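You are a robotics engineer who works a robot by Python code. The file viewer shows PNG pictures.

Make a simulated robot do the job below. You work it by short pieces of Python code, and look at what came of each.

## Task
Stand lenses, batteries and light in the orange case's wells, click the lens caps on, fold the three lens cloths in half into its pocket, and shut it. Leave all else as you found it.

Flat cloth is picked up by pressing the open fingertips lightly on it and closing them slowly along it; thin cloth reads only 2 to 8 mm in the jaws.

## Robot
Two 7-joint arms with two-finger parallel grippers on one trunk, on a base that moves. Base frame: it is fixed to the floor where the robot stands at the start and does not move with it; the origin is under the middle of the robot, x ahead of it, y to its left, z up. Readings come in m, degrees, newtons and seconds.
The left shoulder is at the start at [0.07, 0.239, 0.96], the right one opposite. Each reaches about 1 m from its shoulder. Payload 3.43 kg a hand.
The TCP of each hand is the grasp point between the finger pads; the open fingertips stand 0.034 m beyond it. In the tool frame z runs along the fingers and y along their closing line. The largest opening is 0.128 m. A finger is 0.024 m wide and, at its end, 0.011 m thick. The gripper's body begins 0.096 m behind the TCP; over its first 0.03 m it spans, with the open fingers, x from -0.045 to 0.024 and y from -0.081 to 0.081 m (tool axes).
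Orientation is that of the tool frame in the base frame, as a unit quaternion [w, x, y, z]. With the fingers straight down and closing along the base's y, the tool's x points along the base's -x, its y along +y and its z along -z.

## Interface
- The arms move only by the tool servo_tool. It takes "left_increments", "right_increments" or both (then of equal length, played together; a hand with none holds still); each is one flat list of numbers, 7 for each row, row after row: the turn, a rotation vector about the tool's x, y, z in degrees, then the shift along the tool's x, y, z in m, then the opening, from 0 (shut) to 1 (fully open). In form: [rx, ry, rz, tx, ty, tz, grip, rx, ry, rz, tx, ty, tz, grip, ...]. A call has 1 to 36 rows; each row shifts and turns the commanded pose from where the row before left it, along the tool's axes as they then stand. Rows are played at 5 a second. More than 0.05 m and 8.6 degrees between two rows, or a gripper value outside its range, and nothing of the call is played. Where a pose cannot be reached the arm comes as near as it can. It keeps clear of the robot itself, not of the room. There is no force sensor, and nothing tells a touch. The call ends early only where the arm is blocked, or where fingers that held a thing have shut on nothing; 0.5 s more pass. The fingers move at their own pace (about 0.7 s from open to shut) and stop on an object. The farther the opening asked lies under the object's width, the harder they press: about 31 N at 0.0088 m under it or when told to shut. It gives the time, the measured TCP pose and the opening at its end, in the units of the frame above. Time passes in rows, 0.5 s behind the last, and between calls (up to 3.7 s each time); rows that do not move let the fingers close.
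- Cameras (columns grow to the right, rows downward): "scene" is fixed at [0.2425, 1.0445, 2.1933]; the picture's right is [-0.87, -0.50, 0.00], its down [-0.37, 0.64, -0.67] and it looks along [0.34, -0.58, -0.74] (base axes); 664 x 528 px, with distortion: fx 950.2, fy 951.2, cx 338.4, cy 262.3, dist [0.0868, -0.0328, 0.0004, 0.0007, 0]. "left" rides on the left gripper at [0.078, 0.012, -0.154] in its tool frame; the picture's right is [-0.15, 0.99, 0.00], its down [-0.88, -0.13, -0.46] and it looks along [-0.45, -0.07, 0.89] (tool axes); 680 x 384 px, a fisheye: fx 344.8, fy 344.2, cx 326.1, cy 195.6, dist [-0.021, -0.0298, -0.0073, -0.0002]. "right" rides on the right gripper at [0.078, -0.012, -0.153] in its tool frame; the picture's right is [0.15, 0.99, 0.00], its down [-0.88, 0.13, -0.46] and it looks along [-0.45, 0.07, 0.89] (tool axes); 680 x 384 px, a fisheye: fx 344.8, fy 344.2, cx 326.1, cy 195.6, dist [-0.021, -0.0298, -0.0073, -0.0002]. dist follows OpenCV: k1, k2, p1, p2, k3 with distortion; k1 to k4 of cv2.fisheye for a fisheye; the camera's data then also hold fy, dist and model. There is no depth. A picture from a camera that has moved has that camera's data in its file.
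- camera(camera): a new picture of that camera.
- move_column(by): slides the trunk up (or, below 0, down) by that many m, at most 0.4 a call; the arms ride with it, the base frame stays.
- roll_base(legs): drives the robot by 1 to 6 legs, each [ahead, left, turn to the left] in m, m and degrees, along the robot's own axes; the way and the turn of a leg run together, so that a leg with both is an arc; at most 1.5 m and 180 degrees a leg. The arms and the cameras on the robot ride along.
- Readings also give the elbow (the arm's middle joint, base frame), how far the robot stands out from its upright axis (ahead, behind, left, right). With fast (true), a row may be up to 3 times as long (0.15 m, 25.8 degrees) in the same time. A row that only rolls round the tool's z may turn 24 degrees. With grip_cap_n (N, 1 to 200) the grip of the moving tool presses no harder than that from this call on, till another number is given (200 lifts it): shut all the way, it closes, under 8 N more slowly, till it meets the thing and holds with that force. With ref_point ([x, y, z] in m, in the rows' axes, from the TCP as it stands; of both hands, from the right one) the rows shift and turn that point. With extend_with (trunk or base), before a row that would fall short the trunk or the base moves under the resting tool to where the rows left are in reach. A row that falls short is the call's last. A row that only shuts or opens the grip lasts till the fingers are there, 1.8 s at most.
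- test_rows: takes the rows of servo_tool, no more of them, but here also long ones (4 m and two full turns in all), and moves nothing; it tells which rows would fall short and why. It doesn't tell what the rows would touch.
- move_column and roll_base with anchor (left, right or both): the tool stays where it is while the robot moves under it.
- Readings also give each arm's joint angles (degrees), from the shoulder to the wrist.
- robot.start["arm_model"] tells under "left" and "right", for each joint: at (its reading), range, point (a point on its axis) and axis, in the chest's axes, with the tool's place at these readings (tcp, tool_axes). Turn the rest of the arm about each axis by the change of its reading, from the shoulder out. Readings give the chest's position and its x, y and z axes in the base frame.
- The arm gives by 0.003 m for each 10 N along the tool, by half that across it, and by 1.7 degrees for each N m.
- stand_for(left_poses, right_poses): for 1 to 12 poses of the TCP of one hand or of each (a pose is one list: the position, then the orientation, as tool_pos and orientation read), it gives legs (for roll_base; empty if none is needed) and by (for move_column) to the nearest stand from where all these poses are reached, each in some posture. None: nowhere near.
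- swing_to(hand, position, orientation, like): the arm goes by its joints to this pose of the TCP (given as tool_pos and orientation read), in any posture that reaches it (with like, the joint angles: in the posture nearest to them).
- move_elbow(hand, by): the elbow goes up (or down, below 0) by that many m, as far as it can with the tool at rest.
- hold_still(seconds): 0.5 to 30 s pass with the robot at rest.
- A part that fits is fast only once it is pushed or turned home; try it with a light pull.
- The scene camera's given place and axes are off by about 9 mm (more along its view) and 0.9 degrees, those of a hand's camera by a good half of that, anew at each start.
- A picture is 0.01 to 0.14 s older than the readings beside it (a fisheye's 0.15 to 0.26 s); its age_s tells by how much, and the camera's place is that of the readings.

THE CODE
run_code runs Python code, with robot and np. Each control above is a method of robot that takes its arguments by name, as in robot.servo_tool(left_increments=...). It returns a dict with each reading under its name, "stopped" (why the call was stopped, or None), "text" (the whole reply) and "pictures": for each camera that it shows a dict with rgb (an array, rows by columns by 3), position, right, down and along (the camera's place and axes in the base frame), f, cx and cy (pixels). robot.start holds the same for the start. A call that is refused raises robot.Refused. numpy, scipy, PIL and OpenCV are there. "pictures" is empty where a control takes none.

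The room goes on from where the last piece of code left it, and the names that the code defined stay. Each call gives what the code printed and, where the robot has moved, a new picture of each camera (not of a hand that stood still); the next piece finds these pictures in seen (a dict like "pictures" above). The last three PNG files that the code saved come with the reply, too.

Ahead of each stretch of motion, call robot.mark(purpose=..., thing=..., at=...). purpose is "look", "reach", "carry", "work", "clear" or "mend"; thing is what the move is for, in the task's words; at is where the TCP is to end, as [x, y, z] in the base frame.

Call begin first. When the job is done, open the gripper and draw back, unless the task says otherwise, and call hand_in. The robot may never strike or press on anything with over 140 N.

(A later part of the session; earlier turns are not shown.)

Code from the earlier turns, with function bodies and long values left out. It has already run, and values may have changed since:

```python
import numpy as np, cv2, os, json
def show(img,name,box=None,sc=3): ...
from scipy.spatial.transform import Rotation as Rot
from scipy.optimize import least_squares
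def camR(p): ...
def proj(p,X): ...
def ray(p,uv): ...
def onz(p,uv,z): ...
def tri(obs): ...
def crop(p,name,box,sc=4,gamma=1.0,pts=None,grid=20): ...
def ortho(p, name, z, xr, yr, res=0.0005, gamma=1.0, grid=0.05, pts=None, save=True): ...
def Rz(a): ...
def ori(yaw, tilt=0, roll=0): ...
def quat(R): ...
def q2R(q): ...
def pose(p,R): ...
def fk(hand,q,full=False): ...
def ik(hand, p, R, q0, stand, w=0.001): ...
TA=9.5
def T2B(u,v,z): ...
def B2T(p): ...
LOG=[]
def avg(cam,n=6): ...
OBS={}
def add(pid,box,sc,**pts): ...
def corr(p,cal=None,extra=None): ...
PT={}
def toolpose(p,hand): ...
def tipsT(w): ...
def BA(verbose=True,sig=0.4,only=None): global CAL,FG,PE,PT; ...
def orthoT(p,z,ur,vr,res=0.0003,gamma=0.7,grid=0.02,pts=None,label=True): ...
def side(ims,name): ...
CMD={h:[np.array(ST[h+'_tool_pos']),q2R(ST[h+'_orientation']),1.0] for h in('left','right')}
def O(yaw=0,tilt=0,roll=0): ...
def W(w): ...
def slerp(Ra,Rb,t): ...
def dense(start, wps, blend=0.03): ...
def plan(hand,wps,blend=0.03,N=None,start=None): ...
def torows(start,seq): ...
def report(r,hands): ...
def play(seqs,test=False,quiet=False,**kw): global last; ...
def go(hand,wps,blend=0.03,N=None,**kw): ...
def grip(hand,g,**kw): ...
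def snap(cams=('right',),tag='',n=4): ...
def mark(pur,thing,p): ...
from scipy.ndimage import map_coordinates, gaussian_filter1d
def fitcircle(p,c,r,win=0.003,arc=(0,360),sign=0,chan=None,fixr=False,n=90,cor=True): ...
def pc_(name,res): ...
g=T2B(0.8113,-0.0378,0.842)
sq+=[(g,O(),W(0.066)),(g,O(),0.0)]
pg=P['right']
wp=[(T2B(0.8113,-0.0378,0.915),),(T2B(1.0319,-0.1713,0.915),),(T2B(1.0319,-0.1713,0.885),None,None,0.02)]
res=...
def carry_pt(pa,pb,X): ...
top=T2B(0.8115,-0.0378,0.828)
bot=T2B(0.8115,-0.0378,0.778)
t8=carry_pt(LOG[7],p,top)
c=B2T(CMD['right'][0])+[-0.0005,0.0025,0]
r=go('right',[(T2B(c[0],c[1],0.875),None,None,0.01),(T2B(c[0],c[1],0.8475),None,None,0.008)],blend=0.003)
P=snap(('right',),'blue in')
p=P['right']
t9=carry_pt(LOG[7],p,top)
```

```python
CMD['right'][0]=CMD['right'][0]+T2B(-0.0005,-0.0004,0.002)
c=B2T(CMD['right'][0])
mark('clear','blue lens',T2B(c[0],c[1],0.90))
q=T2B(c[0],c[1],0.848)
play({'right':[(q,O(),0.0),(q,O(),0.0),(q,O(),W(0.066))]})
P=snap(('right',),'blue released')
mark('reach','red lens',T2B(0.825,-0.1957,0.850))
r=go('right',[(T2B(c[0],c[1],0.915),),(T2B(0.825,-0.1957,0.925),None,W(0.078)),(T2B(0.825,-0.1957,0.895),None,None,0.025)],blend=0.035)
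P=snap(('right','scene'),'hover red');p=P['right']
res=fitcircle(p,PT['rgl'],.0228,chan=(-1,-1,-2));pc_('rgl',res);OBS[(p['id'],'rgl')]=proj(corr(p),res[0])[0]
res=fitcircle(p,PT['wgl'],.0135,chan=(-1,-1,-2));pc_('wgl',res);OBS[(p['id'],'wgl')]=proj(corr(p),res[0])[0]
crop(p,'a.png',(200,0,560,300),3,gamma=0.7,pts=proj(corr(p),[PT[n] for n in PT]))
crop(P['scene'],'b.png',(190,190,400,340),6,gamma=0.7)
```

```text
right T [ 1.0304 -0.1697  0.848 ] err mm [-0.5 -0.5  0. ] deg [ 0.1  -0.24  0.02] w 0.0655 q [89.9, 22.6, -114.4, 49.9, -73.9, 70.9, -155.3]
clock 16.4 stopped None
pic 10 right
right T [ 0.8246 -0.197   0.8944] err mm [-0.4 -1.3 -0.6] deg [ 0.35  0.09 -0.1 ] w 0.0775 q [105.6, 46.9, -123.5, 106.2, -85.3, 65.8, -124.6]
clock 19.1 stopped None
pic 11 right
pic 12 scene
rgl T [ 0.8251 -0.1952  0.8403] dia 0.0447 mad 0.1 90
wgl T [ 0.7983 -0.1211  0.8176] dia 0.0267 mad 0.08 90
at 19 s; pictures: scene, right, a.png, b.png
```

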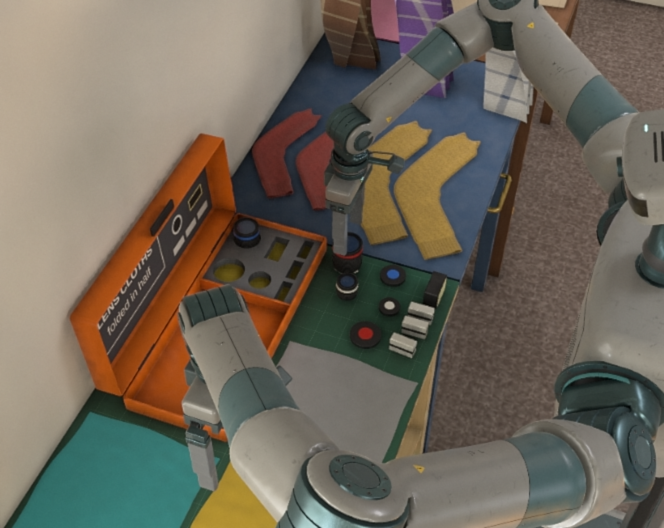

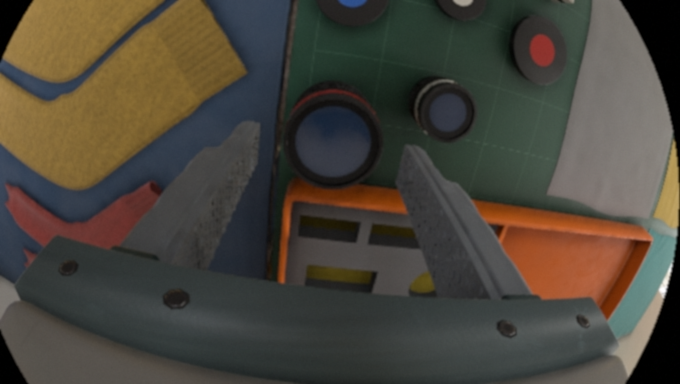

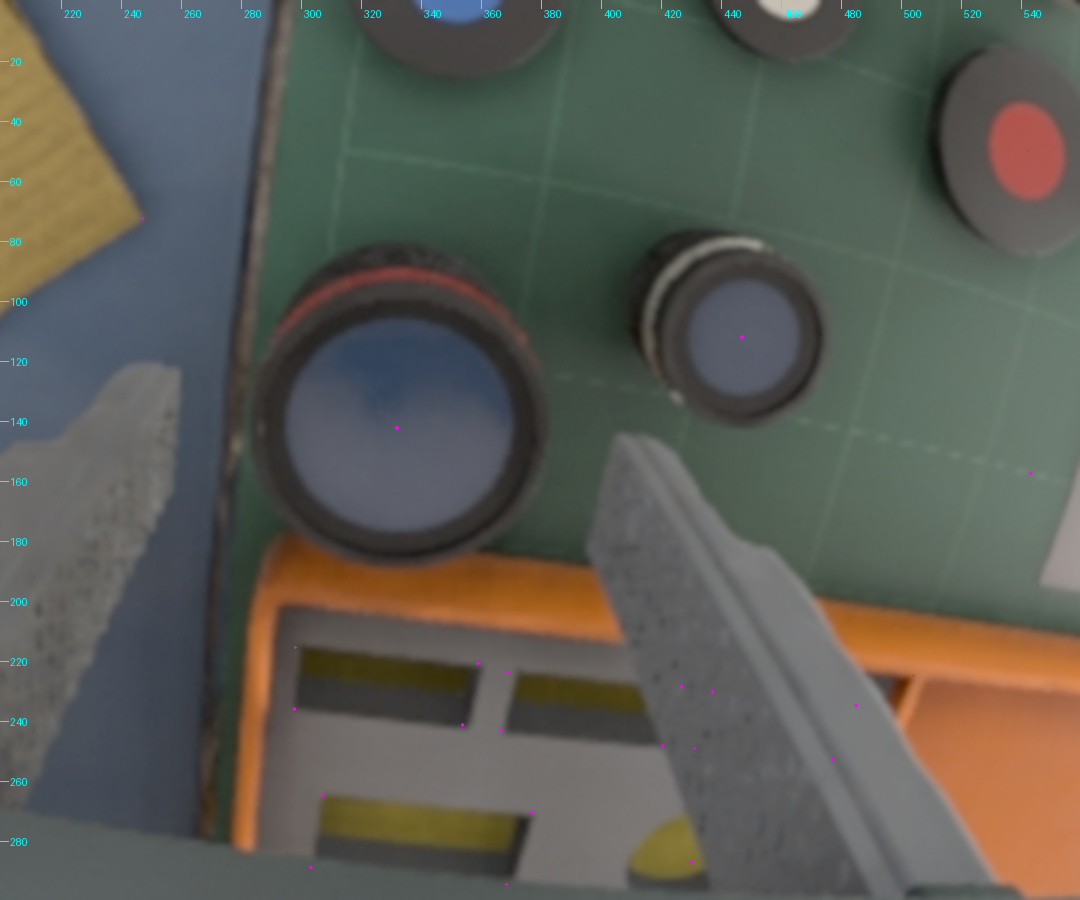

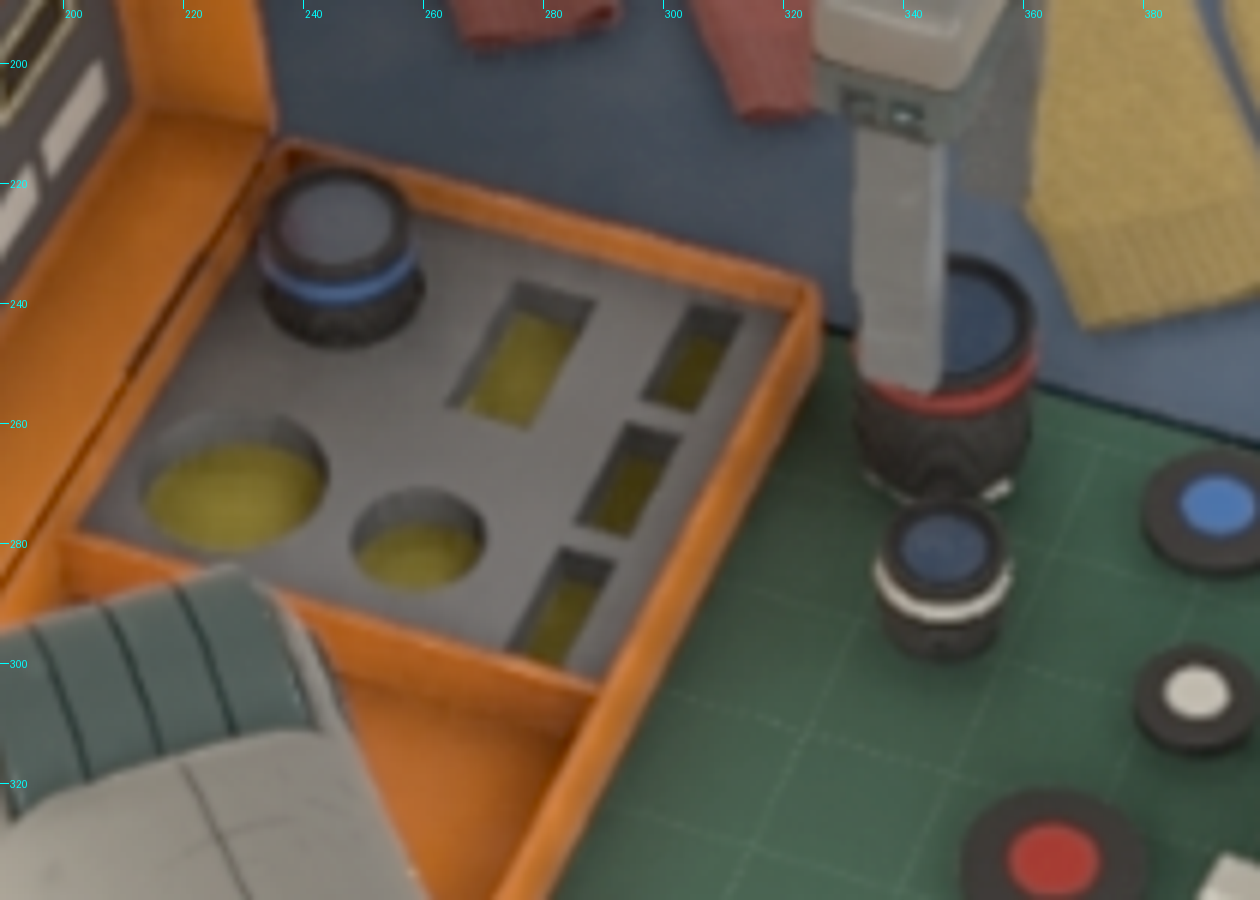

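```python
g=T2B(0.8252,-0.1944,0.850)
sq=plan('right',[(g,O(),W(0.074),0.02)]); sq+=[(g,O(),W(0.074)),(g,O(),0.0)]
r=play({'right':sq})
pg=snap(('right',),'grip red')['right']
res=fitcircle(pg,PT['rgl'],.0225,chan=(-1,-1,-2)); pc_('in grip',res); top=res[0]
assert 0.05<r['right_width']<0.066
mark('carry','red lens',T2B(1.0314,-0.079,0.854))
r=go('right',[(T2B(0.8252,-0.1944,0.925),),(T2B(1.031,-0.0786,0.925),),(T2B(1.031,-0.0786,0.89),None,None,0.02)],blend=0.04)
p=snap(('right',),'over red well')['right']
t=carry_pt(pg,p,top); print('top pred',B2T(t).round(4),'bot',B2T(carry_pt(pg,p,top-[0,0,0.062])).round(4))
pc_('glass now',fitcircle(p,t,.0225,chan=(-1,-1,-1)))
pc_('rwell',fitcircle(p,PT['rwell'],.0313,arc=(130,230),win=.003,chan=(1,1,1),fixr=True))
pc_('wwell',fitcircle(p,PT['wwell'],.0222,win=.003,chan=(1,1,1)))
crop(p,'a.png',(130,0,530,300),3,gamma=0.7,pts=proj(corr(p),[PT[n] for n in PT]))
```

```text
right T [ 0.825  -0.195   0.8495] err mm [-0.2 -0.6 -0.5] deg [ 0.12  0.1  -0.1 ] w 0.0595 q [101.7, 45.4, -125.1, 104.7, -88.5, 62.0, -123.5]
clock 21.6 stopped None
pic 13 right
in grip T [ 0.8249 -0.1952  0.8403] dia 0.0447 mad 0.02 90
right T [ 1.0313 -0.0781  0.8901] err mm [0.3 0.5 0.1] deg [ 0.1  -0.12 -0.1 ] w 0.0595 q [93.6, 15.7, -114.8, 50.9, -71.8, 73.7, -147.9]
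clock 24.2 stopped None
pic 14 right
top pred [ 1.0312 -0.0782  0.8809] bot [ 1.0314 -0.0782  0.8189]
glass now T [ 1.0312 -0.0782  0.8809] dia 0.0447 mad 0.09 90
rwell T [ 1.0315 -0.0793  0.7995] dia 0.0626 mad 0.01 90
wwell T [ 0.9645 -0.0768  0.7996] dia 0.0439 mad 0.1 80
at 24 s; pictures: scene, right, a.png
```

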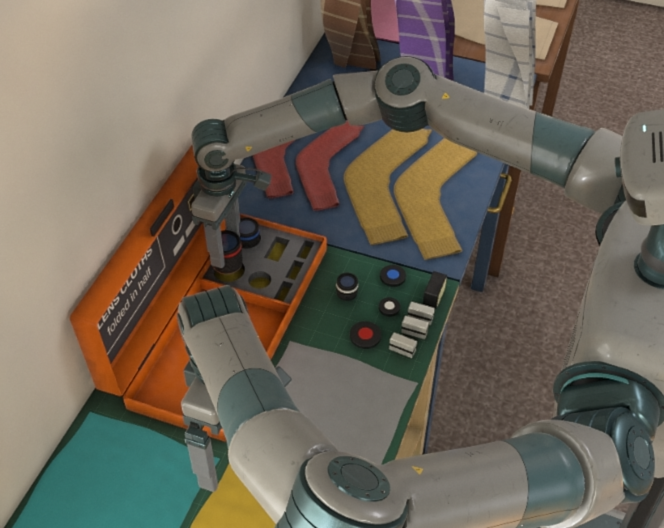

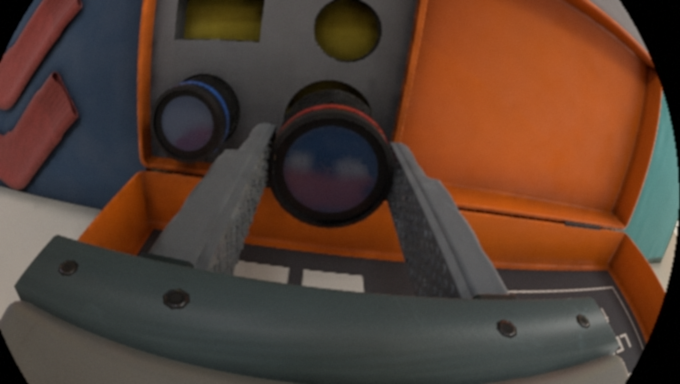

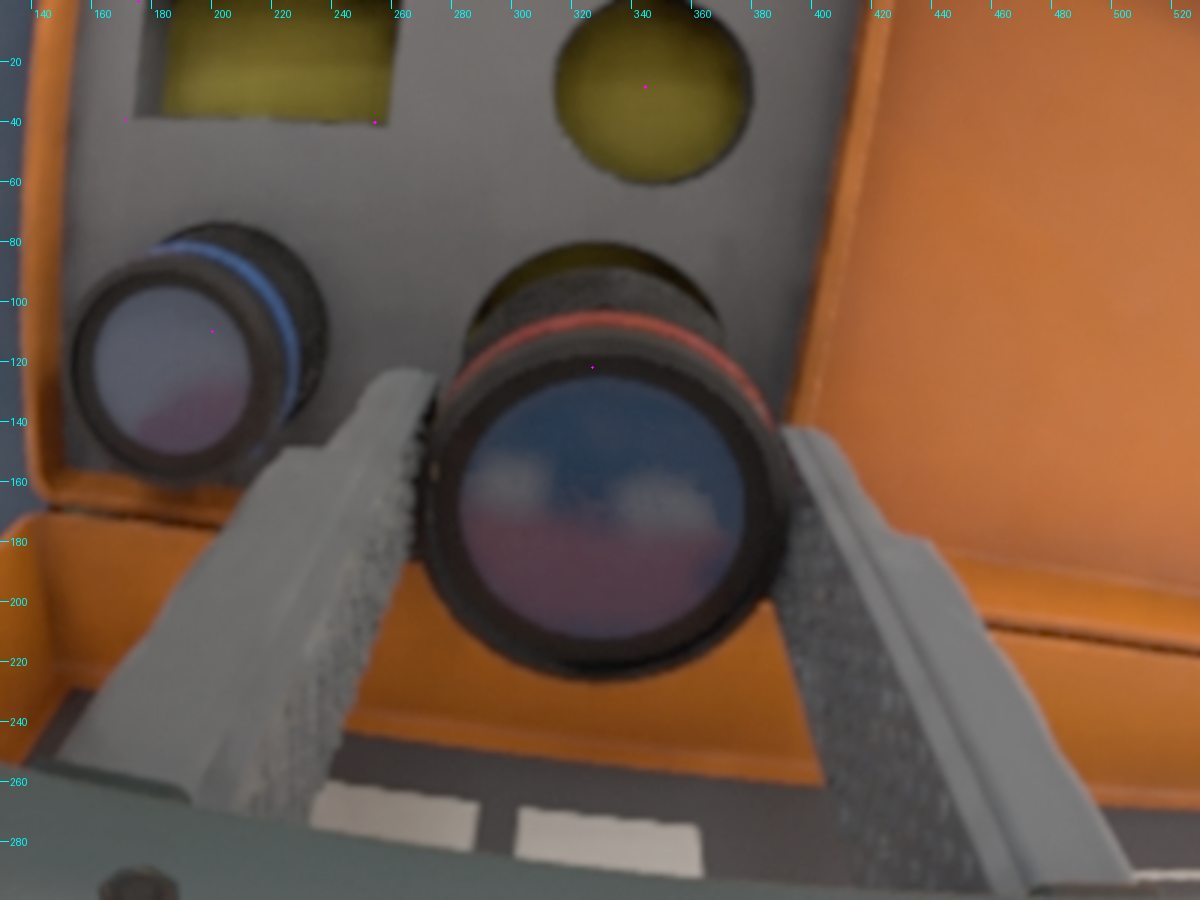

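```python
c=B2T(CMD['right'][0])+[0.0001,-0.0011,0]
r=go('right',[(T2B(c[0],c[1],0.88),None,None,0.01),(T2B(c[0],c[1],0.8525),None,None,0.008)],blend=0.003)
assert r['right_tool_pos'][2]<0.856
p=snap(('right',),'red in')['right']
t=carry_pt(pg,p,top); print('top pred',B2T(t).round(4)); res=fitcircle(p,t,.0225,chan=(-1,-1,-1)); pc_('glass now',res)
assert abs(res[1]*2-0.0447)<0.0008
mark('clear','red lens',T2B(c[0],c[1],0.92))
grip('right',W(0.072))
snap(('right',),'red released')
mark('reach','white lens',T2B(0.7983,-0.1212,0.838))
r=go('right',[(T2B(c[0],c[1],0.92),),(T2B(0.7983,-0.1208,0.92),None,W(0.058)),(T2B(0.7983,-0.1208,0.875),None,None,0.025)],blend=0.035)
P=snap(('right','scene'),'hover white');p=P['right']
res=fitcircle(p,PT['wgl'],.0135,chan=(-1,-1,-2));pc_('wgl',res);OBS[(p['id'],'wgl')]=proj(corr(p),res[0])[0]
crop(P['scene'],'b.png',(190,190,400,340),6,gamma=0.7)
```

```text
right T [ 1.0314 -0.0795  0.8547] err mm [0.3 0.2 2.2] deg [ 0.34 -0.03 -0.1 ] w 0.0595 q [90.4, 14.9, -114.7, 48.7, -72.7, 71.6, -149.0]
clock 25.7 stopped None
pic 15 right
top pred [ 1.0314 -0.0797  0.8455]
glass now T [ 1.0314 -0.0796  0.8455] dia 0.0447 mad 0.09 90
right T [ 1.0311 -0.0794  0.8521] err mm [ 0.   0.3 -0.4] deg [ 0.24  0.1  -0.1 ] w 0.0715 q [90.2, 14.9, -114.8, 48.6, -72.8, 71.5, -148.9]
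clock 26.2 stopped None
pic 16 right
right T [ 0.7975 -0.1211  0.8749] err mm [-0.8 -0.3 -0.1] deg [ 0.   0.  -0.1] w 0.0585 q [103.7, 39.4, -123.7, 111.7, -89.1, 63.0, -110.9]
clock 29.0 stopped None
pic 17 right
pic 18 scene
wgl T [ 0.7978 -0.122   0.8176] dia 0.0267 mad 0.1 90
at 29 s; pictures: scene, right, b.png
```

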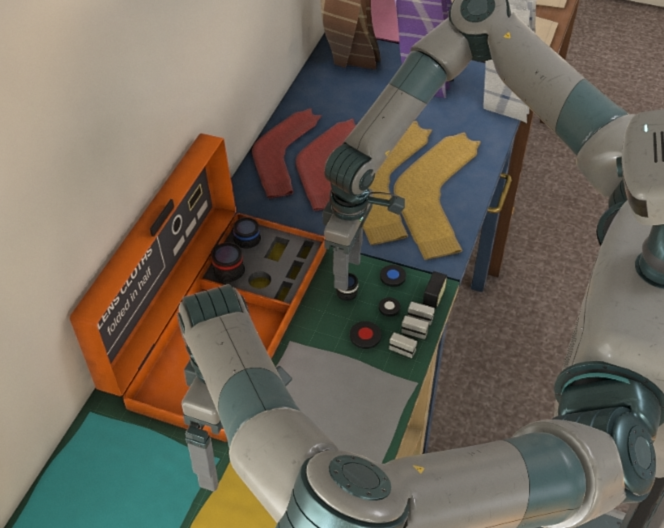

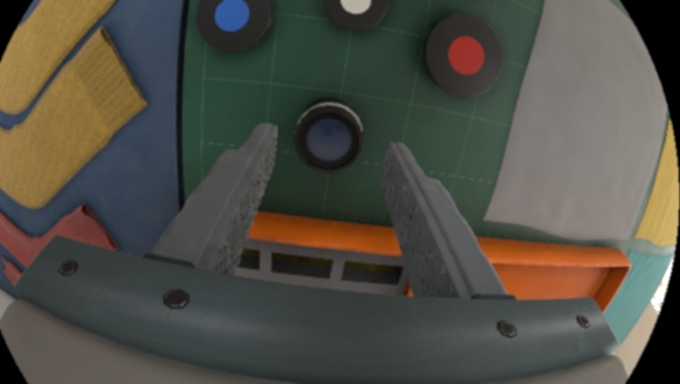

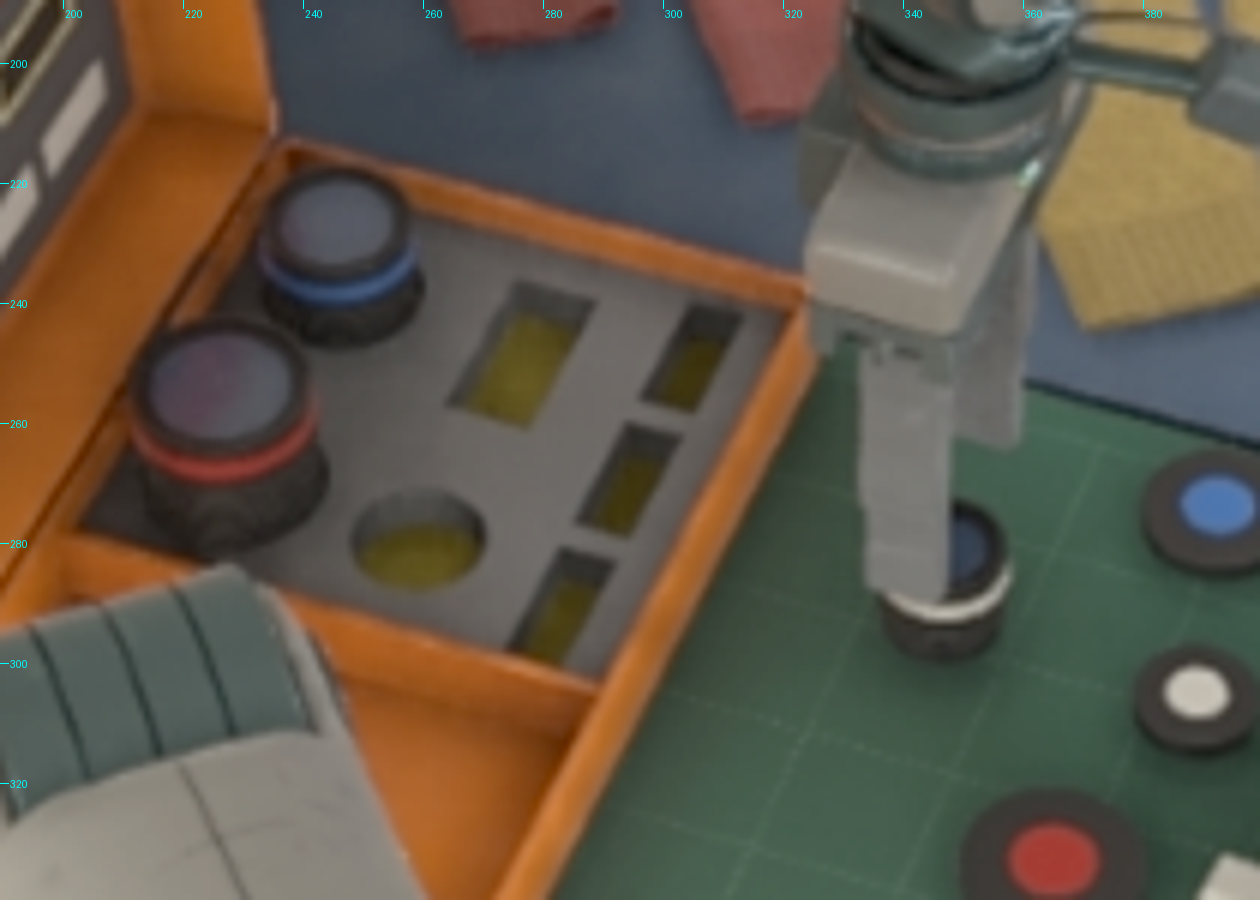

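```python
g=T2B(0.7984,-0.1216,0.838)
sq=plan('right',[(g,O(),W(0.055),0.02)]); sq+=[(g,O(),W(0.055)),(g,O(),0.0)]
r=play({'right':sq})
pg=snap(('right',),'grip white')['right']
res=fitcircle(pg,PT['wgl'],.0135,chan=(-1,-1,-2)); pc_('in grip',res); top=res[0]
assert 0.034<r['right_width']<0.046
mark('carry','white lens',T2B(0.9645,-0.077,0.843))
r=go('right',[(T2B(0.7984,-0.1216,0.905),),(T2B(0.9642,-0.0772,0.905),),(T2B(0.9642,-0.0772,0.878),None,None,0.02)],blend=0.035)
p=snap(('right',),'over white well')['right']
t=carry_pt(pg,p,top); print('top pred',B2T(t).round(4),'bot',B2T(carry_pt(pg,p,top-[0,0,0.04])).round(4))
pc_('glass now',fitcircle(p,t,.0135,chan=(-1,-1,-1)))
pc_('wwell',fitcircle(p,PT['wwell'],.0221,arc=(125,235),win=.003,chan=(1,1,1),fixr=True))
crop(p,'a.png',(130,0,530,300),3,gamma=0.7,pts=proj(corr(p),[PT[n] for n in PT]))
```

```text
right T [ 0.7979 -0.1221  0.8376] err mm [-0.5 -0.5 -0.4] deg [ 0.1  -0.24 -0.1 ] w 0.0413 q [100.6, 38.4, -125.6, 110.2, -92.4, 59.8, -109.9]
clock 31.1 stopped None
pic 19 right
in grip T [ 0.7981 -0.122   0.8176] dia 0.0268 mad 0.0 90
right T [ 0.964  -0.0769  0.8787] err mm [-0.2  0.3  0.7] deg [-0.01 -0.11 -0.1 ] w 0.0413 q [97.1, 23.2, -118.0, 73.3, -75.8, 67.9, -134.1]
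clock 33.3 stopped None
pic 20 right
top pred [ 0.9644 -0.0769  0.8588] bot [ 0.9644 -0.0769  0.8188]
glass now T [ 0.9644 -0.0769  0.8588] dia 0.0268 mad 0.1 90
wwell T [ 0.9638 -0.0776  0.7996] dia 0.0442 mad 0.09 90
at 33 s; pictures: scene, right, a.png
```

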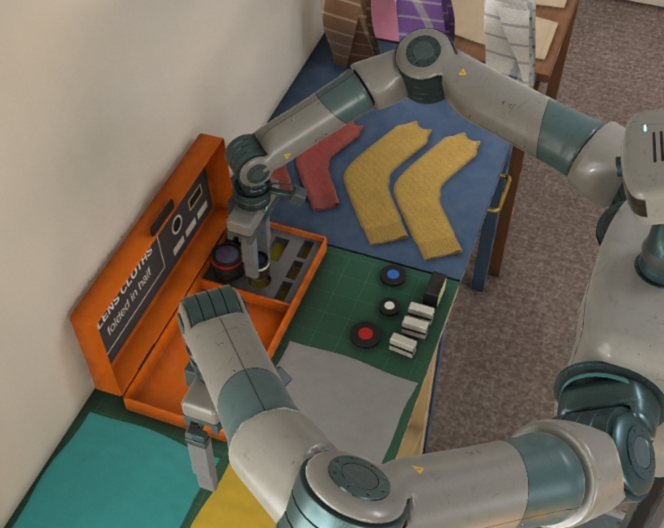

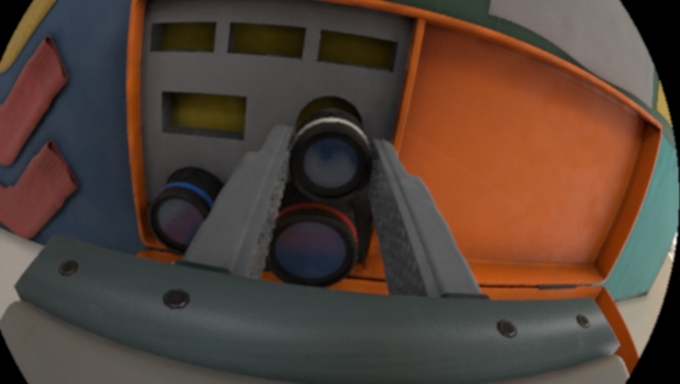

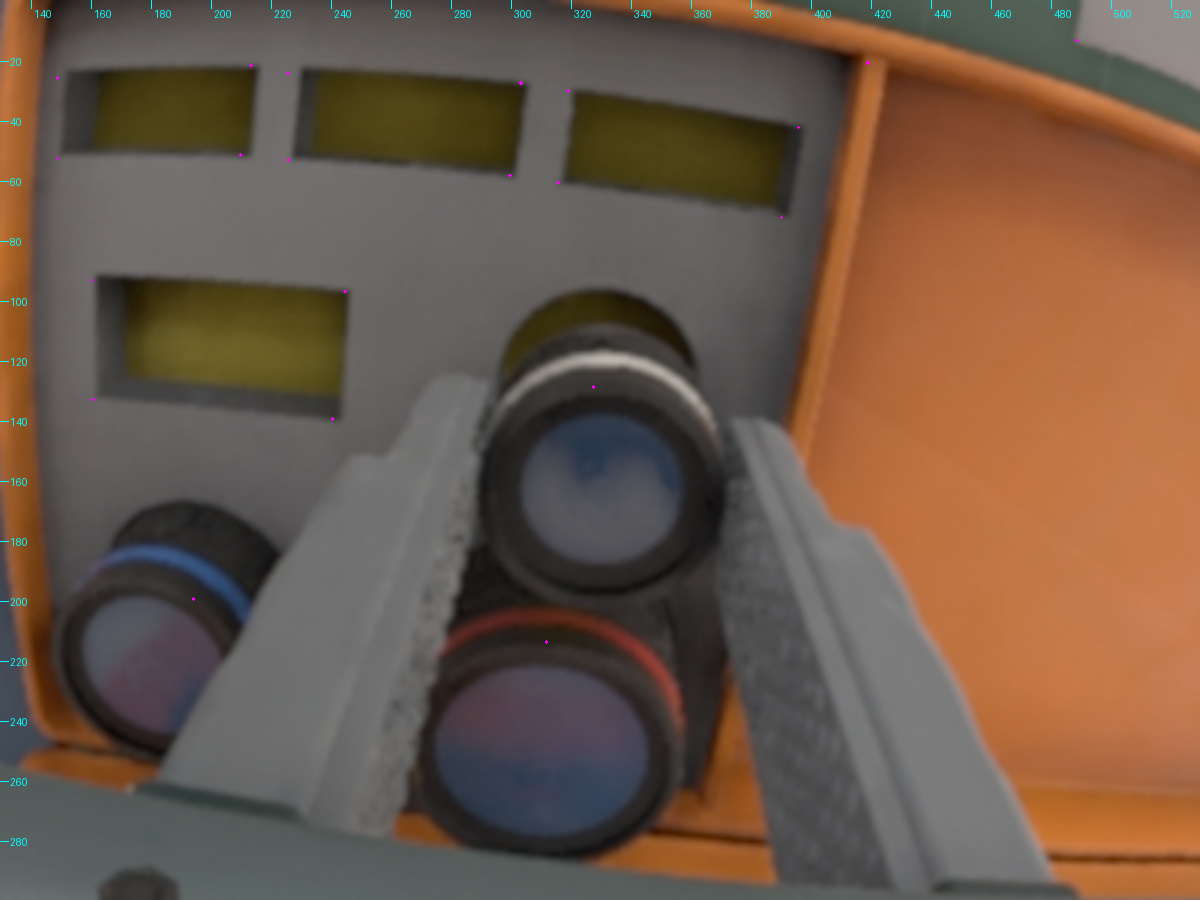

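```python
c=B2T(CMD['right'][0])+[-0.0006,-0.0007,0]
r=go('right',[(T2B(c[0],c[1],0.868),None,None,0.01),(T2B(c[0],c[1],0.8422),None,None,0.008)],blend=0.003)
assert r['right_tool_pos'][2]<0.846
p=snap(('right',),'white in')['right']
t=carry_pt(pg,p,top); print('top pred',B2T(t).round(4)); res=fitcircle(p,t,.0135,chan=(-1,-1,-1)); pc_('glass now',res)
assert abs(res[1]*2-0.0268)<0.0006
mark('clear','white lens',T2B(c[0],c[1],0.90))
grip('right',W(0.050))
snap(('right',),'white released')
add(20,(130,0),3,B1NR=(66,72),B1FR=(61,153),B1NL=(258,65),B1FL=(251,156),B2NR=(302,67),B2FR=(293,157),B2NL=(528,82),B2FL=(516,175),B3NR=(574,89),B3FR=(563,181),B3NL=(804,125),B3FL=(789,215),LNR=(96,273),LFR=(97,397),LNL=(351,290),LFL=(340,419))
add(8,(150,0),3,LNR=(485,11),LFR=(469,141),LNL=(774,58),LFL=(752,188))
add(9,(200,0),4,LFR=(386,201),LNL=(872,66),LFL=(834,271))
for i,n,r0,arc,fr in((8,'bwell',.0272,(125,235),1),(8,'rwell',.0313,(30,300),0),(8,'wwell',.0221,(0,360),0),(9,'wwell',.0221,(0,360),0),(14,'wwell',.0221,(0,360),0),(14,'rwell',.0313,(130,230),1),(20,'wwell',.0221,(125,235),1),(5,'bwell',.0272,(0,360),0),(5,'rwell',.0313,(0,360),0),(5,'wwell',.0221,(0,360),0),(3,'bwell',.0272,(0,360),0),(3,'rwell',.0313,(0,360),0),(3,'wwell',.0221,(0,360),0)):
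    res=fitcircle(LOG[i],PT[n],r0,arc=arc,win=.0025,chan=(1,1,1.3),fixr=bool(fr)); OBS[(i,n)]=proj(corr(LOG[i]),res[0])[0]
for i,n,r0 in((17,'rdot',.014),(17,'bdot',.0122),(11,'rdot',.014),(7,'bgl',.0185)):
    res=fitcircle(LOG[i],PT[n],r0); OBS[(i,n)]=proj(corr(LOG[i]),res[0])[0]
add(5,(190,200),5,aFR=(1021,661),aNR=(1137,705),aNL=(1116,742),aFL=(1000,697),bFR=(1075,577),bNR=(1196,612),bNL=(1177,650),bFL=(1060,616),cFR=(1107,508),cNR=(1226,538),cNL=(1210,574),cFL=(1092,545),lFR=(1221,355),lNR=(1286,375),lNL=(1238,484),lFL=(1173,464))
add(0,(270,140),6,aNR=(934,272),aNL=(1006,285),aFL=(971,469),aFR=(897,462),bNR=(727,243),bNL=(808,247),bFL=(793,441),bFR=(712,440),cNR=(561,243),cNL=(648,245),cFL=(640,442),cFR=(555,443),lNR=(187,275),lNL=(463,277),lFL=(456,387),lFR=(187,386))
import time;t0=time.time();BA();print(time.time()-t0)
```

```text
right T [ 0.9634 -0.0775  0.8427] err mm [-0.2  0.4  0.5] deg [-0.01 -0.11 -0.1 ] w 0.0413 q [93.9, 22.6, -118.4, 71.8, -77.5, 65.6, -134.3]
clock 34.8 stopped None
pic 21 right
top pred [ 0.9638 -0.0775  0.8226]
glass now T [ 0.9637 -0.0775  0.8226] dia 0.0268 mad 0.09 90
right T [ 0.9637 -0.0771  0.8426] err mm [0.1 0.8 0.4] deg [ 0.   0.  -0.1] w 0.0503 q [93.9, 22.5, -118.3, 71.6, -77.4, 65.7, -134.3]
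clock 35.3 stopped None
pic 22 right
scene [  1.5   5.5 -19.8] [-0.11  0.34 -0.38]
left [-0.1 -4.8  3.7] [-0.05 -0.95 -0.13]
right [-2.1  6.3 19.5] [-0.32 -0.25 -0.38]
sd right [0.5 0.7 1.7] [0.13 0.11 0.09] FG [-0.5  0.  -0.2] tip [[-0.3, -0.7], [-0.4, 0.5], [0.8, -0.2], [-0.2, 0.1], [0.3, 0.3], [0.4, -0.1], [-0.6, 0.8], [0.0, -0.6], [0.8, 0.0], [0.4, 0.3], [-1.0, 0.8]]
0 right rms 0.23 [] [0.2 0.5 0.3] [-0.03  0.04 -0.07]
1 left rms 0.26 [] [-0.5 -0.1 -1.2] [ 0.02  0.   -0.14]
2 scene rms 0.43 []  
3 right rms 0.19 [] [0.2 0.1 0.1] [-0.02 -0.01  0.04]
4 left rms 0.39 [('rwell', [-0.4, 2.0])] [ 0.  -0.3 -0.1] [ 0.   -0.03  0.07]
5 scene rms 0.34 [('div', [-0.3, 1.3])]  
6 right rms 0.2 [] [0.2 0.1 0.4] [-0.    0.02  0.02]
7 right rms 0.05 [] [ 0.3 -0.2 -0. ] [0.01 0.02 0.  ]
8 right rms 0.22 [] [-0.2 -0.2  0.1] [ 0.02 -0.02 -0.01]
9 right rms 0.07 [] [ 0.   0.2 -0. ] [-0.01 -0.    0.02]
11 right rms 0.07 [] [-0.  -0.1  0.1] [-0.   -0.01  0.01]
14 right rms 0.13 [] [-0.6 -0.4 -0.2] [ 0.03 -0.03 -0.02]
17 right rms 0.06 [] [ 0.4  0.4 -0. ] [-0.02  0.03  0.02]
20 right rms 0.14 [] [-0.3  0.2 -0.1] [-0.   -0.01 -0.05]
B1FL [ 0.9348 -0.0057  0.8   ] T [ 0.921  -0.1599] [0.7 0.5 1.8]
B1FR [ 0.9431 -0.0528  0.8001] T [ 0.9214 -0.2077] [0.7 0.6 1.8]
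B1NL [ 0.9147 -0.0096  0.8   ] T [ 0.9006 -0.1605] [0.7 0.5 1.8]
B1NR [ 0.9239 -0.0569  0.8001] T [ 0.9018 -0.2086] [0.7 0.6 1.8]
B2FL [0.9243 0.0512 0.8   ] T [ 0.9201 -0.102 ] [0.7 0.5 1.8]
B2FR [0.933  0.0039 0.8   ] T [ 0.9208 -0.1502] [0.7 0.5 1.8]
B2NL [0.9044 0.0475 0.7999] T [ 0.8998 -0.1024] [0.7 0.5 1.8]
B2NR [9.132e-01 3.000e-04 8.001e-01] T [ 0.9008 -0.1505] [0.7 0.5 1.8]
B3FL [0.9139 0.1079 0.8001] T [ 0.9192 -0.0444] [0.7 0.5 1.8]
B3FR [0.9226 0.061  0.7998] T [ 0.92   -0.0921] [0.7 0.4 1.8]
B3NL [0.8942 0.1043 0.8   ] T [ 0.8991 -0.0447] [0.7 0.5 1.8]
B3NR [0.9031 0.057  0.7999] T [ 0.9001 -0.0928] [0.7 0.4 1.8]
LFL [0.9881 0.0289 0.8001] T [ 0.9794 -0.1345] [0.7 0.4 1.8]
LFR [ 0.9991 -0.0318  0.8002] T [ 0.9801 -0.1963] [0.7 0.5 1.8]
LNL [0.9584 0.0239 0.7998] T [ 0.9492 -0.1346] [0.7 0.4 1.8]
LNR [ 0.9697 -0.0376  0.7998] T [ 0.9502 -0.1971] [0.7 0.5 1.8]
aFL [0.6741 0.088  0.81  ] T [ 0.6794 -0.0244] [1.  0.8 2. ]
aFR [0.6752 0.0692 0.8097] T [ 0.6773 -0.0431] [0.9 0.7 2. ]
aNL [0.6277 0.0831 0.8072] T [ 0.6328 -0.0216] [0.9 0.8 2. ]
aNR [0.6276 0.0648 0.8078] T [ 0.6297 -0.0397] [1.4 1.  2.5]
bFL [0.6732 0.0426 0.8094] T [ 0.671 -0.069] [1.1 0.8 2.3]
bFR [0.6763 0.0236 0.8093] T [ 0.6709 -0.0884] [0.9 0.7 2. ]
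bNL [0.6265 0.0342 0.8073] T [ 0.6236 -0.0697] [1.4 0.9 2.6]
bNR [0.6281 0.0154 0.8084] T [ 0.622  -0.0885] [1.4 0.9 2.7]
bdot [ 0.751  -0.0728  0.7884] T [ 0.7287 -0.1958] [0.7 0.6 1.8]
bgl [0.8063 0.0969 0.8279] T [ 0.8112 -0.0375] [0.7 0.4 1.8]
bwell [1.0458 0.0026 0.8   ] T [ 1.0319 -0.17  ] [0.8 0.5 1.8]
cFL [0.6784 0.0067 0.8102] T [ 0.6702 -0.1053] [1.2 0.8 2.4]
cFR [ 0.6819 -0.0126  0.8097] T [ 0.6704 -0.1249] [1.2 0.8 2.5]
cNL [ 0.6309 -0.0023  0.8099] T [ 0.6218 -0.1064] [1.7 0.9 3.2]
cNR [ 0.6336 -0.0213  0.8094] T [ 0.6214 -0.1256] [1.6 0.9 3.2]
div [0.8764 0.1117 0.8072] T [ 0.8828 -0.0345] [1.2 0.6 2.6]
gFL [0.8037 0.4112 0.7794] T [0.8605 0.273 ] [1.  0.7 1.9]
gFR [0.8433 0.1649 0.7792] T [0.859  0.0234] [0.8 0.6 1.8]
gNL [0.5532 0.3738 0.7791] T [0.6073 0.2774] [0.9 0.8 1.8]
gNR [0.5931 0.1279 0.7793] T [0.6061 0.0282] [0.8 1.  1.9]
lFL [ 0.6673 -0.0387  0.8171] T [ 0.6518 -0.1483] [1.  0.7 2.2]
lFR [ 0.6761 -0.0976  0.8174] T [ 0.6507 -0.2078] [1.1 0.8 2.4]
lNL [ 0.6408 -0.042   0.817 ] T [ 0.6251 -0.1472] [0.9 0.7 2.1]
lNR [ 0.6493 -0.1009  0.8172] T [ 0.6238 -0.2066] [1.  0.8 2.3]
rdot [0.7263 0.0838 0.7883] T [ 0.7301 -0.0372] [0.7 0.5 1.8]
rgl [ 0.8461 -0.0564  0.84  ] T [ 0.8252 -0.1953] [0.7 0.5 1.9]
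rwell [1.03   0.0911 0.8   ] T [ 1.0309 -0.0802] [0.7 0.5 1.8]
s1 [ 0.7174 -0.147   0.7793] T [ 0.6833 -0.2634] [1.  0.9 2.3]
s2 [ 0.8307 -0.1265  0.7801] T [ 0.7985 -0.2619] [1.5 1.  2.4]
tFL [1.0239 0.7209 0.7793] T [1.1288 0.542 ] [2.1 1.4 1.9]
tFR [1.0628 0.4732 0.7794] T [1.1263 0.2913] [1.6 0.9 1.9]
tNL [0.7726 0.6827 0.7793] T [0.8747 0.5458] [1.3 1.2 1.9]
tNR [0.8117 0.4362 0.7795] T [0.8726 0.2962] [1.  0.8 1.9]
wdot [0.7197 0.0013 0.7884] T [ 0.71   -0.1175] [0.7 0.6 1.8]
wgl [0.8073 0.012  0.8177] T [ 0.7982 -0.1214] [0.6 0.4 1.8]
wwell [0.9636 0.0822 0.8   ] T [ 0.9639 -0.0779] [0.6 0.4 1.8]
yFL [0.7568 0.6721 0.7793] T [0.8573 0.538 ] [1.1 1.1 1.9]
yFR [0.7968 0.4251 0.779 ] T [0.856  0.2878] [0.9 0.7 1.8]
yNL [0.506  0.6346 0.7795] T [0.6038 0.5424] [1.2 1.5 1.9]
yNR [0.5462 0.3877 0.7795] T [0.6027 0.2922] [0.9 0.8 1.8]
4.300553321838379
at 35 s; pictures: scene, right
```

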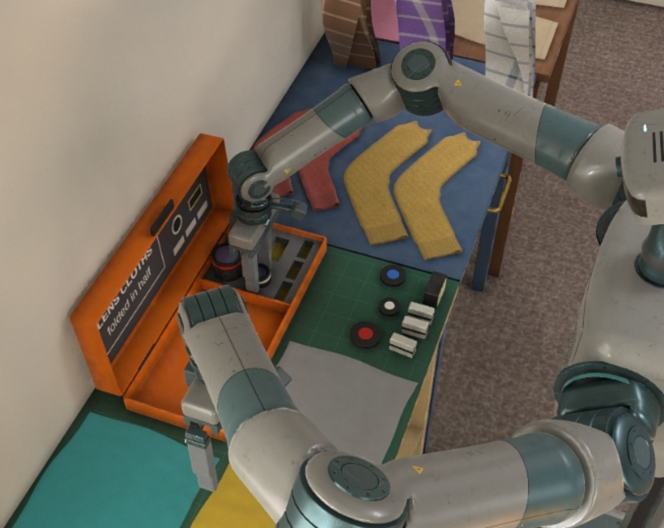

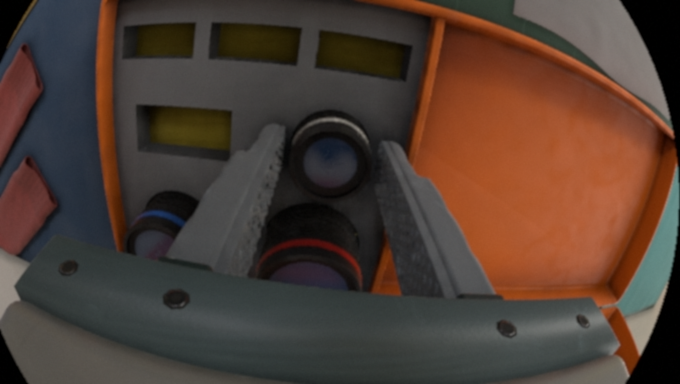

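```python
c=B2T(CMD['right'][0])
wp=[(T2B(c[0],c[1],0.90),),(T2B(0.6548,-0.0322,0.905),O(-3.9),W(0.036)),(T2B(0.6548,-0.0322,0.872),None,None,0.025)]
go('right',wp,blend=0.03,test=True)
go('right',wp+[(T2B(0.6548,-0.0322,0.832),),(T2B(0.647,-0.079,0.832),O()),(T2B(0.646,-0.1155,0.832),),(T2B(0.638,-0.177,0.838),)],test=True)
```

```text
every row is in reach
every row is in reach
at 35 s; pictures: scene
```

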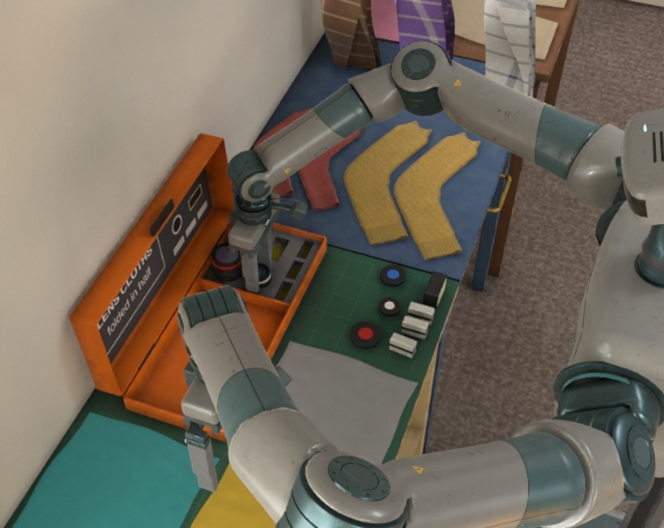

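```python
mark('reach','battery',T2B(0.6548,-0.0322,0.833))
r=go('right',wp,blend=0.03)
P=snap(('right','scene'),'hover batA');p=P['right']
crop(p,'a.png',(60,20,460,260),3,gamma=0.8,pts=proj(corr(p),[PT[n] for n in PT]))
orthoT(p,0.809,(0.60,0.70),(-0.23,0.0),res=0.0002,gamma=1,grid=0.01).save('b.png')
orthoT(LOG[20],0.8075,(0.86,0.94),(-0.24,0.0),res=0.0002,gamma=0.7,grid=0.01).save('c.png')
```

```text
right T [ 0.6537 -0.0317  0.872 ] err mm [-1.1  0.5  0. ] deg [-0.01 -0.11  0.13] w 0.0362 q [103.9, 29.1, -124.9, 134.5, -101.6, 61.7, -71.4]
clock 38.2 stopped None
pic 23 right
pic 24 scene
at 38 s; pictures: scene, right, a.png, b.png, c.png
```

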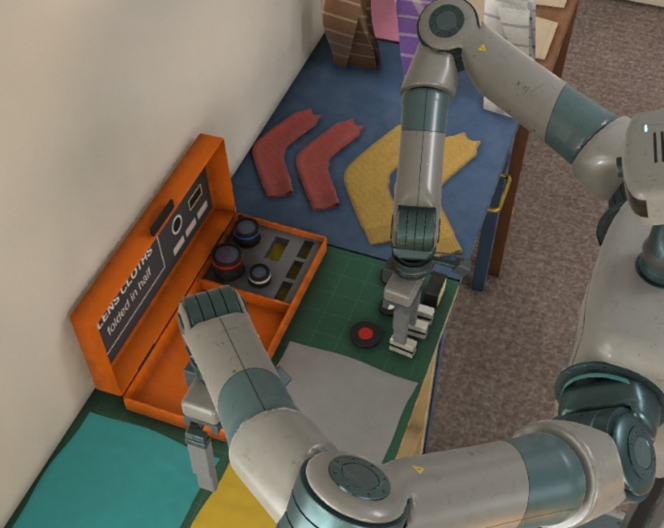

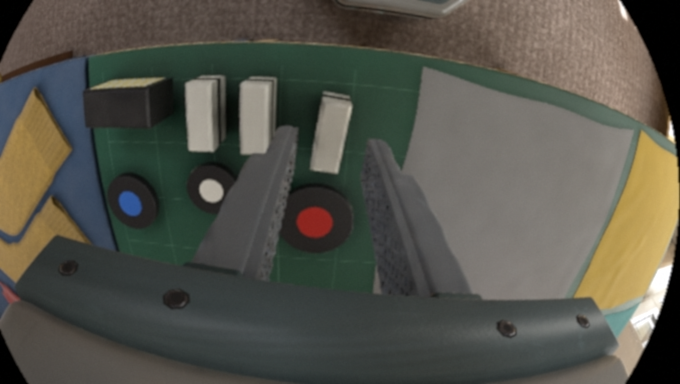

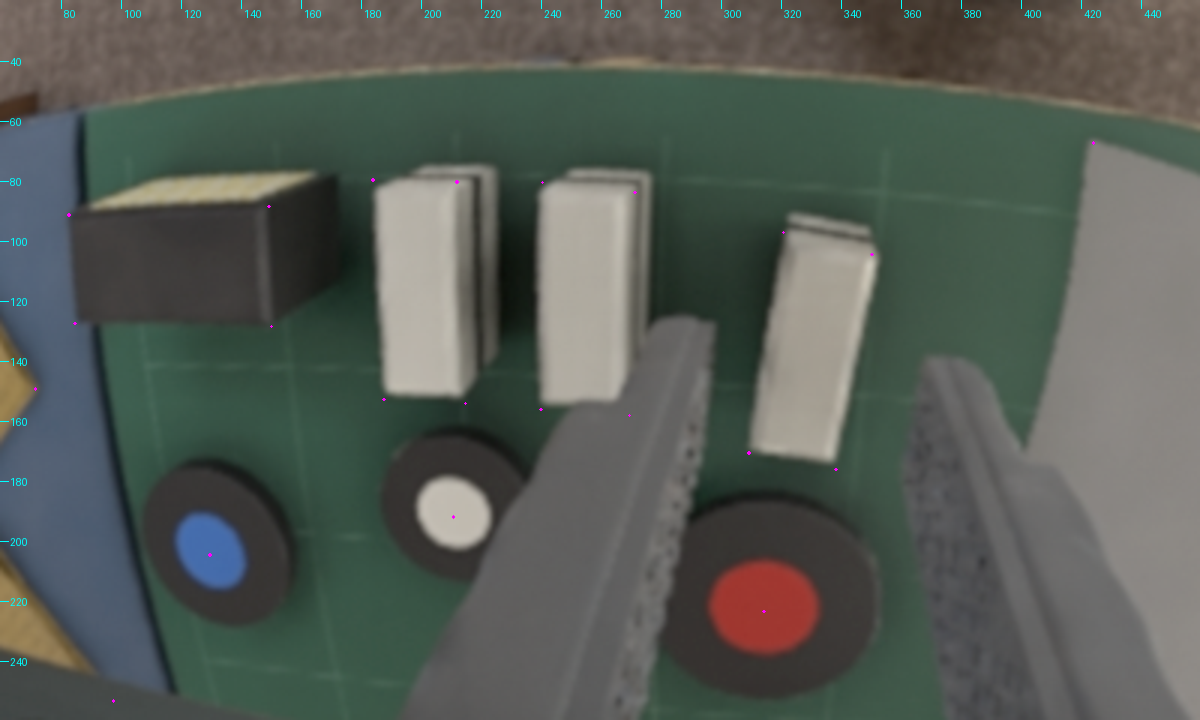

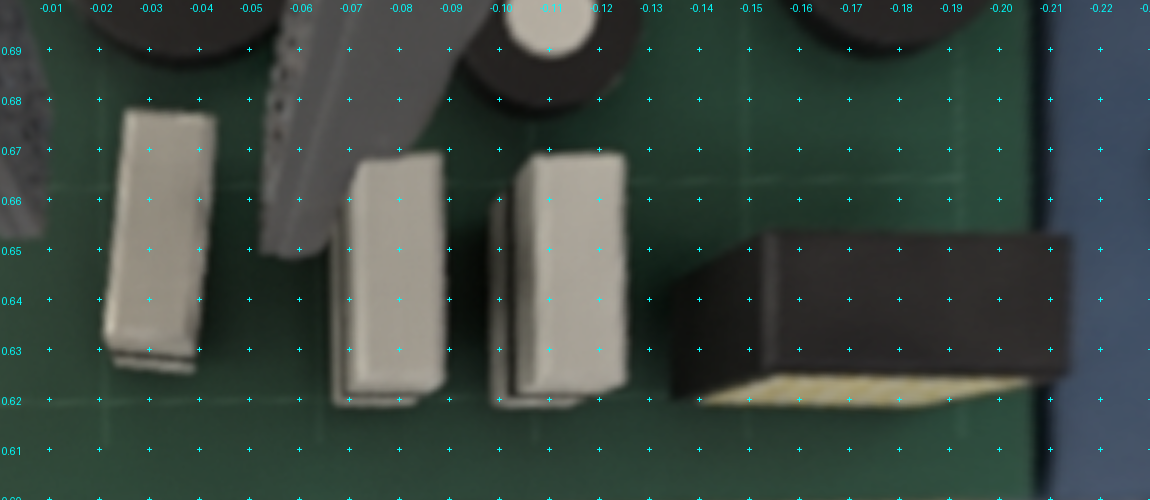

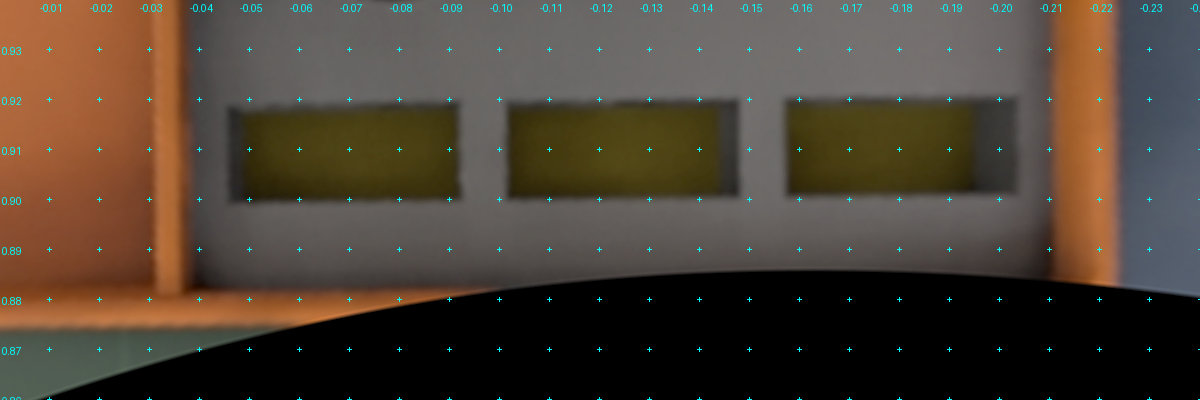

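```python
def fitrect(p,c,yaw,Lu,Lv,edges='FNLR',win=0.002,chan=(-1,-1,-1),fix=False,frac=0.7,n=20):
    # c in T frame, Lu along yaw, Lv across; chan: gradient weights going outward
    pc=corr(p); img=p['rgb'].astype(float); x=np.array([c[0],c[1],yaw,Lu,Lv],float); z=c[2]
    NRM=dict(F=(1,0),N=(-1,0),L=(0,1),R=(0,-1))
    for it in range(2):
        E=[];R2=Rz(x[2])[:2,:2]
        for e in edges:
            nn=np.array(NRM[e],float); tt=np.array([-nn[1],nn[0]]); h=(x[3] if nn[0] else x[4])/2; l=(x[4] if nn[0] else x[3])/2*frac
            rr=np.arange(-win,win+1e-9,0.0001)+h
            loc=np.linspace(-l,l,n)[:,None,None]*tt+rr[None,:,None]*nn
            Q=loc@R2.T+x[:2]; X=np.concatenate([Q,np.full(Q.shape[:2]+(1,),z)],2)@Rz(TA).T
            uv=proj(pc,X.reshape(-1,3))
            pr=np.stack([map_coordinates(img[...,k],[uv[:,1],uv[:,0]],order=3,mode='nearest') for k in range(3)],1).reshape(n,len(rr),3)
            g=gaussian_filter1d(pr,4,axis=1,order=1,mode='nearest'); m=np.linalg.norm(g,axis=2) if chan is None else g@np.array(chan,float)
            j=m.argmax(1); ok=(j>0)&(j<len(rr)-1)
            E+=[(nn,q) for q in Q[np.arange(n),j][ok]]
        Nn=np.array([a for a,_ in E]);Qq=np.array([b for _,b in E])
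        def f(y):
            d=(((Qq-y[:2])@Rz(y[2])[:2,:2])*Nn).sum(1)-np.where(Nn[:,0]!=0,y[3],y[4])/2
            return np.r_[d*1000,(y[3]-Lu)*(1e5 if fix else 100),(y[4]-Lv)*(1e5 if fix else 100),(y[:2]-c[:2])*10]
        o=least_squares(f,x,loss='cauchy',f_scale=0.3,x_scale=[1e-3,1e-3,1,1e-3,1e-3]); x=o.x
    print('rect',edges,'c',x[:2].round(4),'yaw',x[2].round(1),'size',x[3:].round(4),'mad',np.median(np.abs(o.fun[:-4])).round(2),len(E))
    return x
p=LOG[23]
xa=fitrect(p,(0.6545,-0.032,0.809),-4.5,0.045,0.0175,'FLR')
xb=fitrect(p,(0.6465,-0.0795,0.809),0.5,0.045,0.0175,'FR')
xc=fitrect(p,(0.6465,-0.116,0.809),0.5,0.045,0.0175,'FR')
WB={}
for n,c in(('B3',(0.9096,-0.0685)),('B2',(0.9104,-0.1263)),('B1',(0.9112,-0.1842))):
    WB[n]=fitrect(LOG[22],c+(0.8,),0.8,0.020,0.048,chan=(1,1,2)); fitrect(LOG[20],c+(0.8,),0.8,0.020,0.048,chan=(1,1,2))
g=T2B(xa[0]+0.0005,xa[1]-0.0003,0.8335)
sq=plan('right',[(g,O(xa[2]),W(0.032),0.02)]); sq+=[(g,O(xa[2]),W(0.032)),(g,O(xa[2]),0.0)]
r=play({'right':sq})
pg=snap(('right',),'grip batA')['right']
xg=fitrect(pg,(xa[0],xa[1],0.809),xa[2],0.045,0.0175,'FLR')
orthoT(pg,0.809,(0.61,0.70),(-0.08,0.02),res=0.0001,gamma=1,grid=0.01).save('b.png')
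crop(pg,'a.png',(240,60,420,240),5)
```

```text
rect FLR c [ 0.6552 -0.0322] yaw -5.2 size [0.045  0.0188] mad 0.1 60
rect FR c [ 0.6458 -0.0801] yaw 1.1 size [0.045  0.0175] mad 0.12 40
rect FR c [ 0.6468 -0.1162] yaw 0.9 size [0.045  0.0175] mad 0.09 40
rect FNLR c [ 0.9098 -0.068 ] yaw 0.5 size [0.0207 0.0486] mad 0.09 80
rect FNLR c [ 0.9099 -0.068 ] yaw 0.8 size [0.0203 0.048 ] mad 0.09 80
rect FNLR c [ 0.9105 -0.1263] yaw 0.6 size [0.0207 0.0487] mad 0.08 80
rect FNLR c [ 0.9105 -0.1258] yaw 0.6 size [0.0204 0.0482] mad 0.06 80
rect FNLR c [ 0.9112 -0.1844] yaw 0.6 size [0.0206 0.0486] mad 0.01 80
rect FNLR c [ 0.9112 -0.1835] yaw 0.7 size [0.0203 0.0481] mad 0.08 80
right T [ 0.6552 -0.0316  0.8335] err mm [-0.5  0.9  0. ] deg [-0.11  0.01 -0.07] w 0.017 q [98.9, 28.4, -126.3, 132.2, -107.0, 61.4, -68.9]
clock 40.3 stopped None
pic 25 right
rect FLR c [ 0.6563 -0.0331] yaw -3.9 size [0.045  0.0171] mad 0.11 58
at 40 s; pictures: scene, right, b.png, a.png
```

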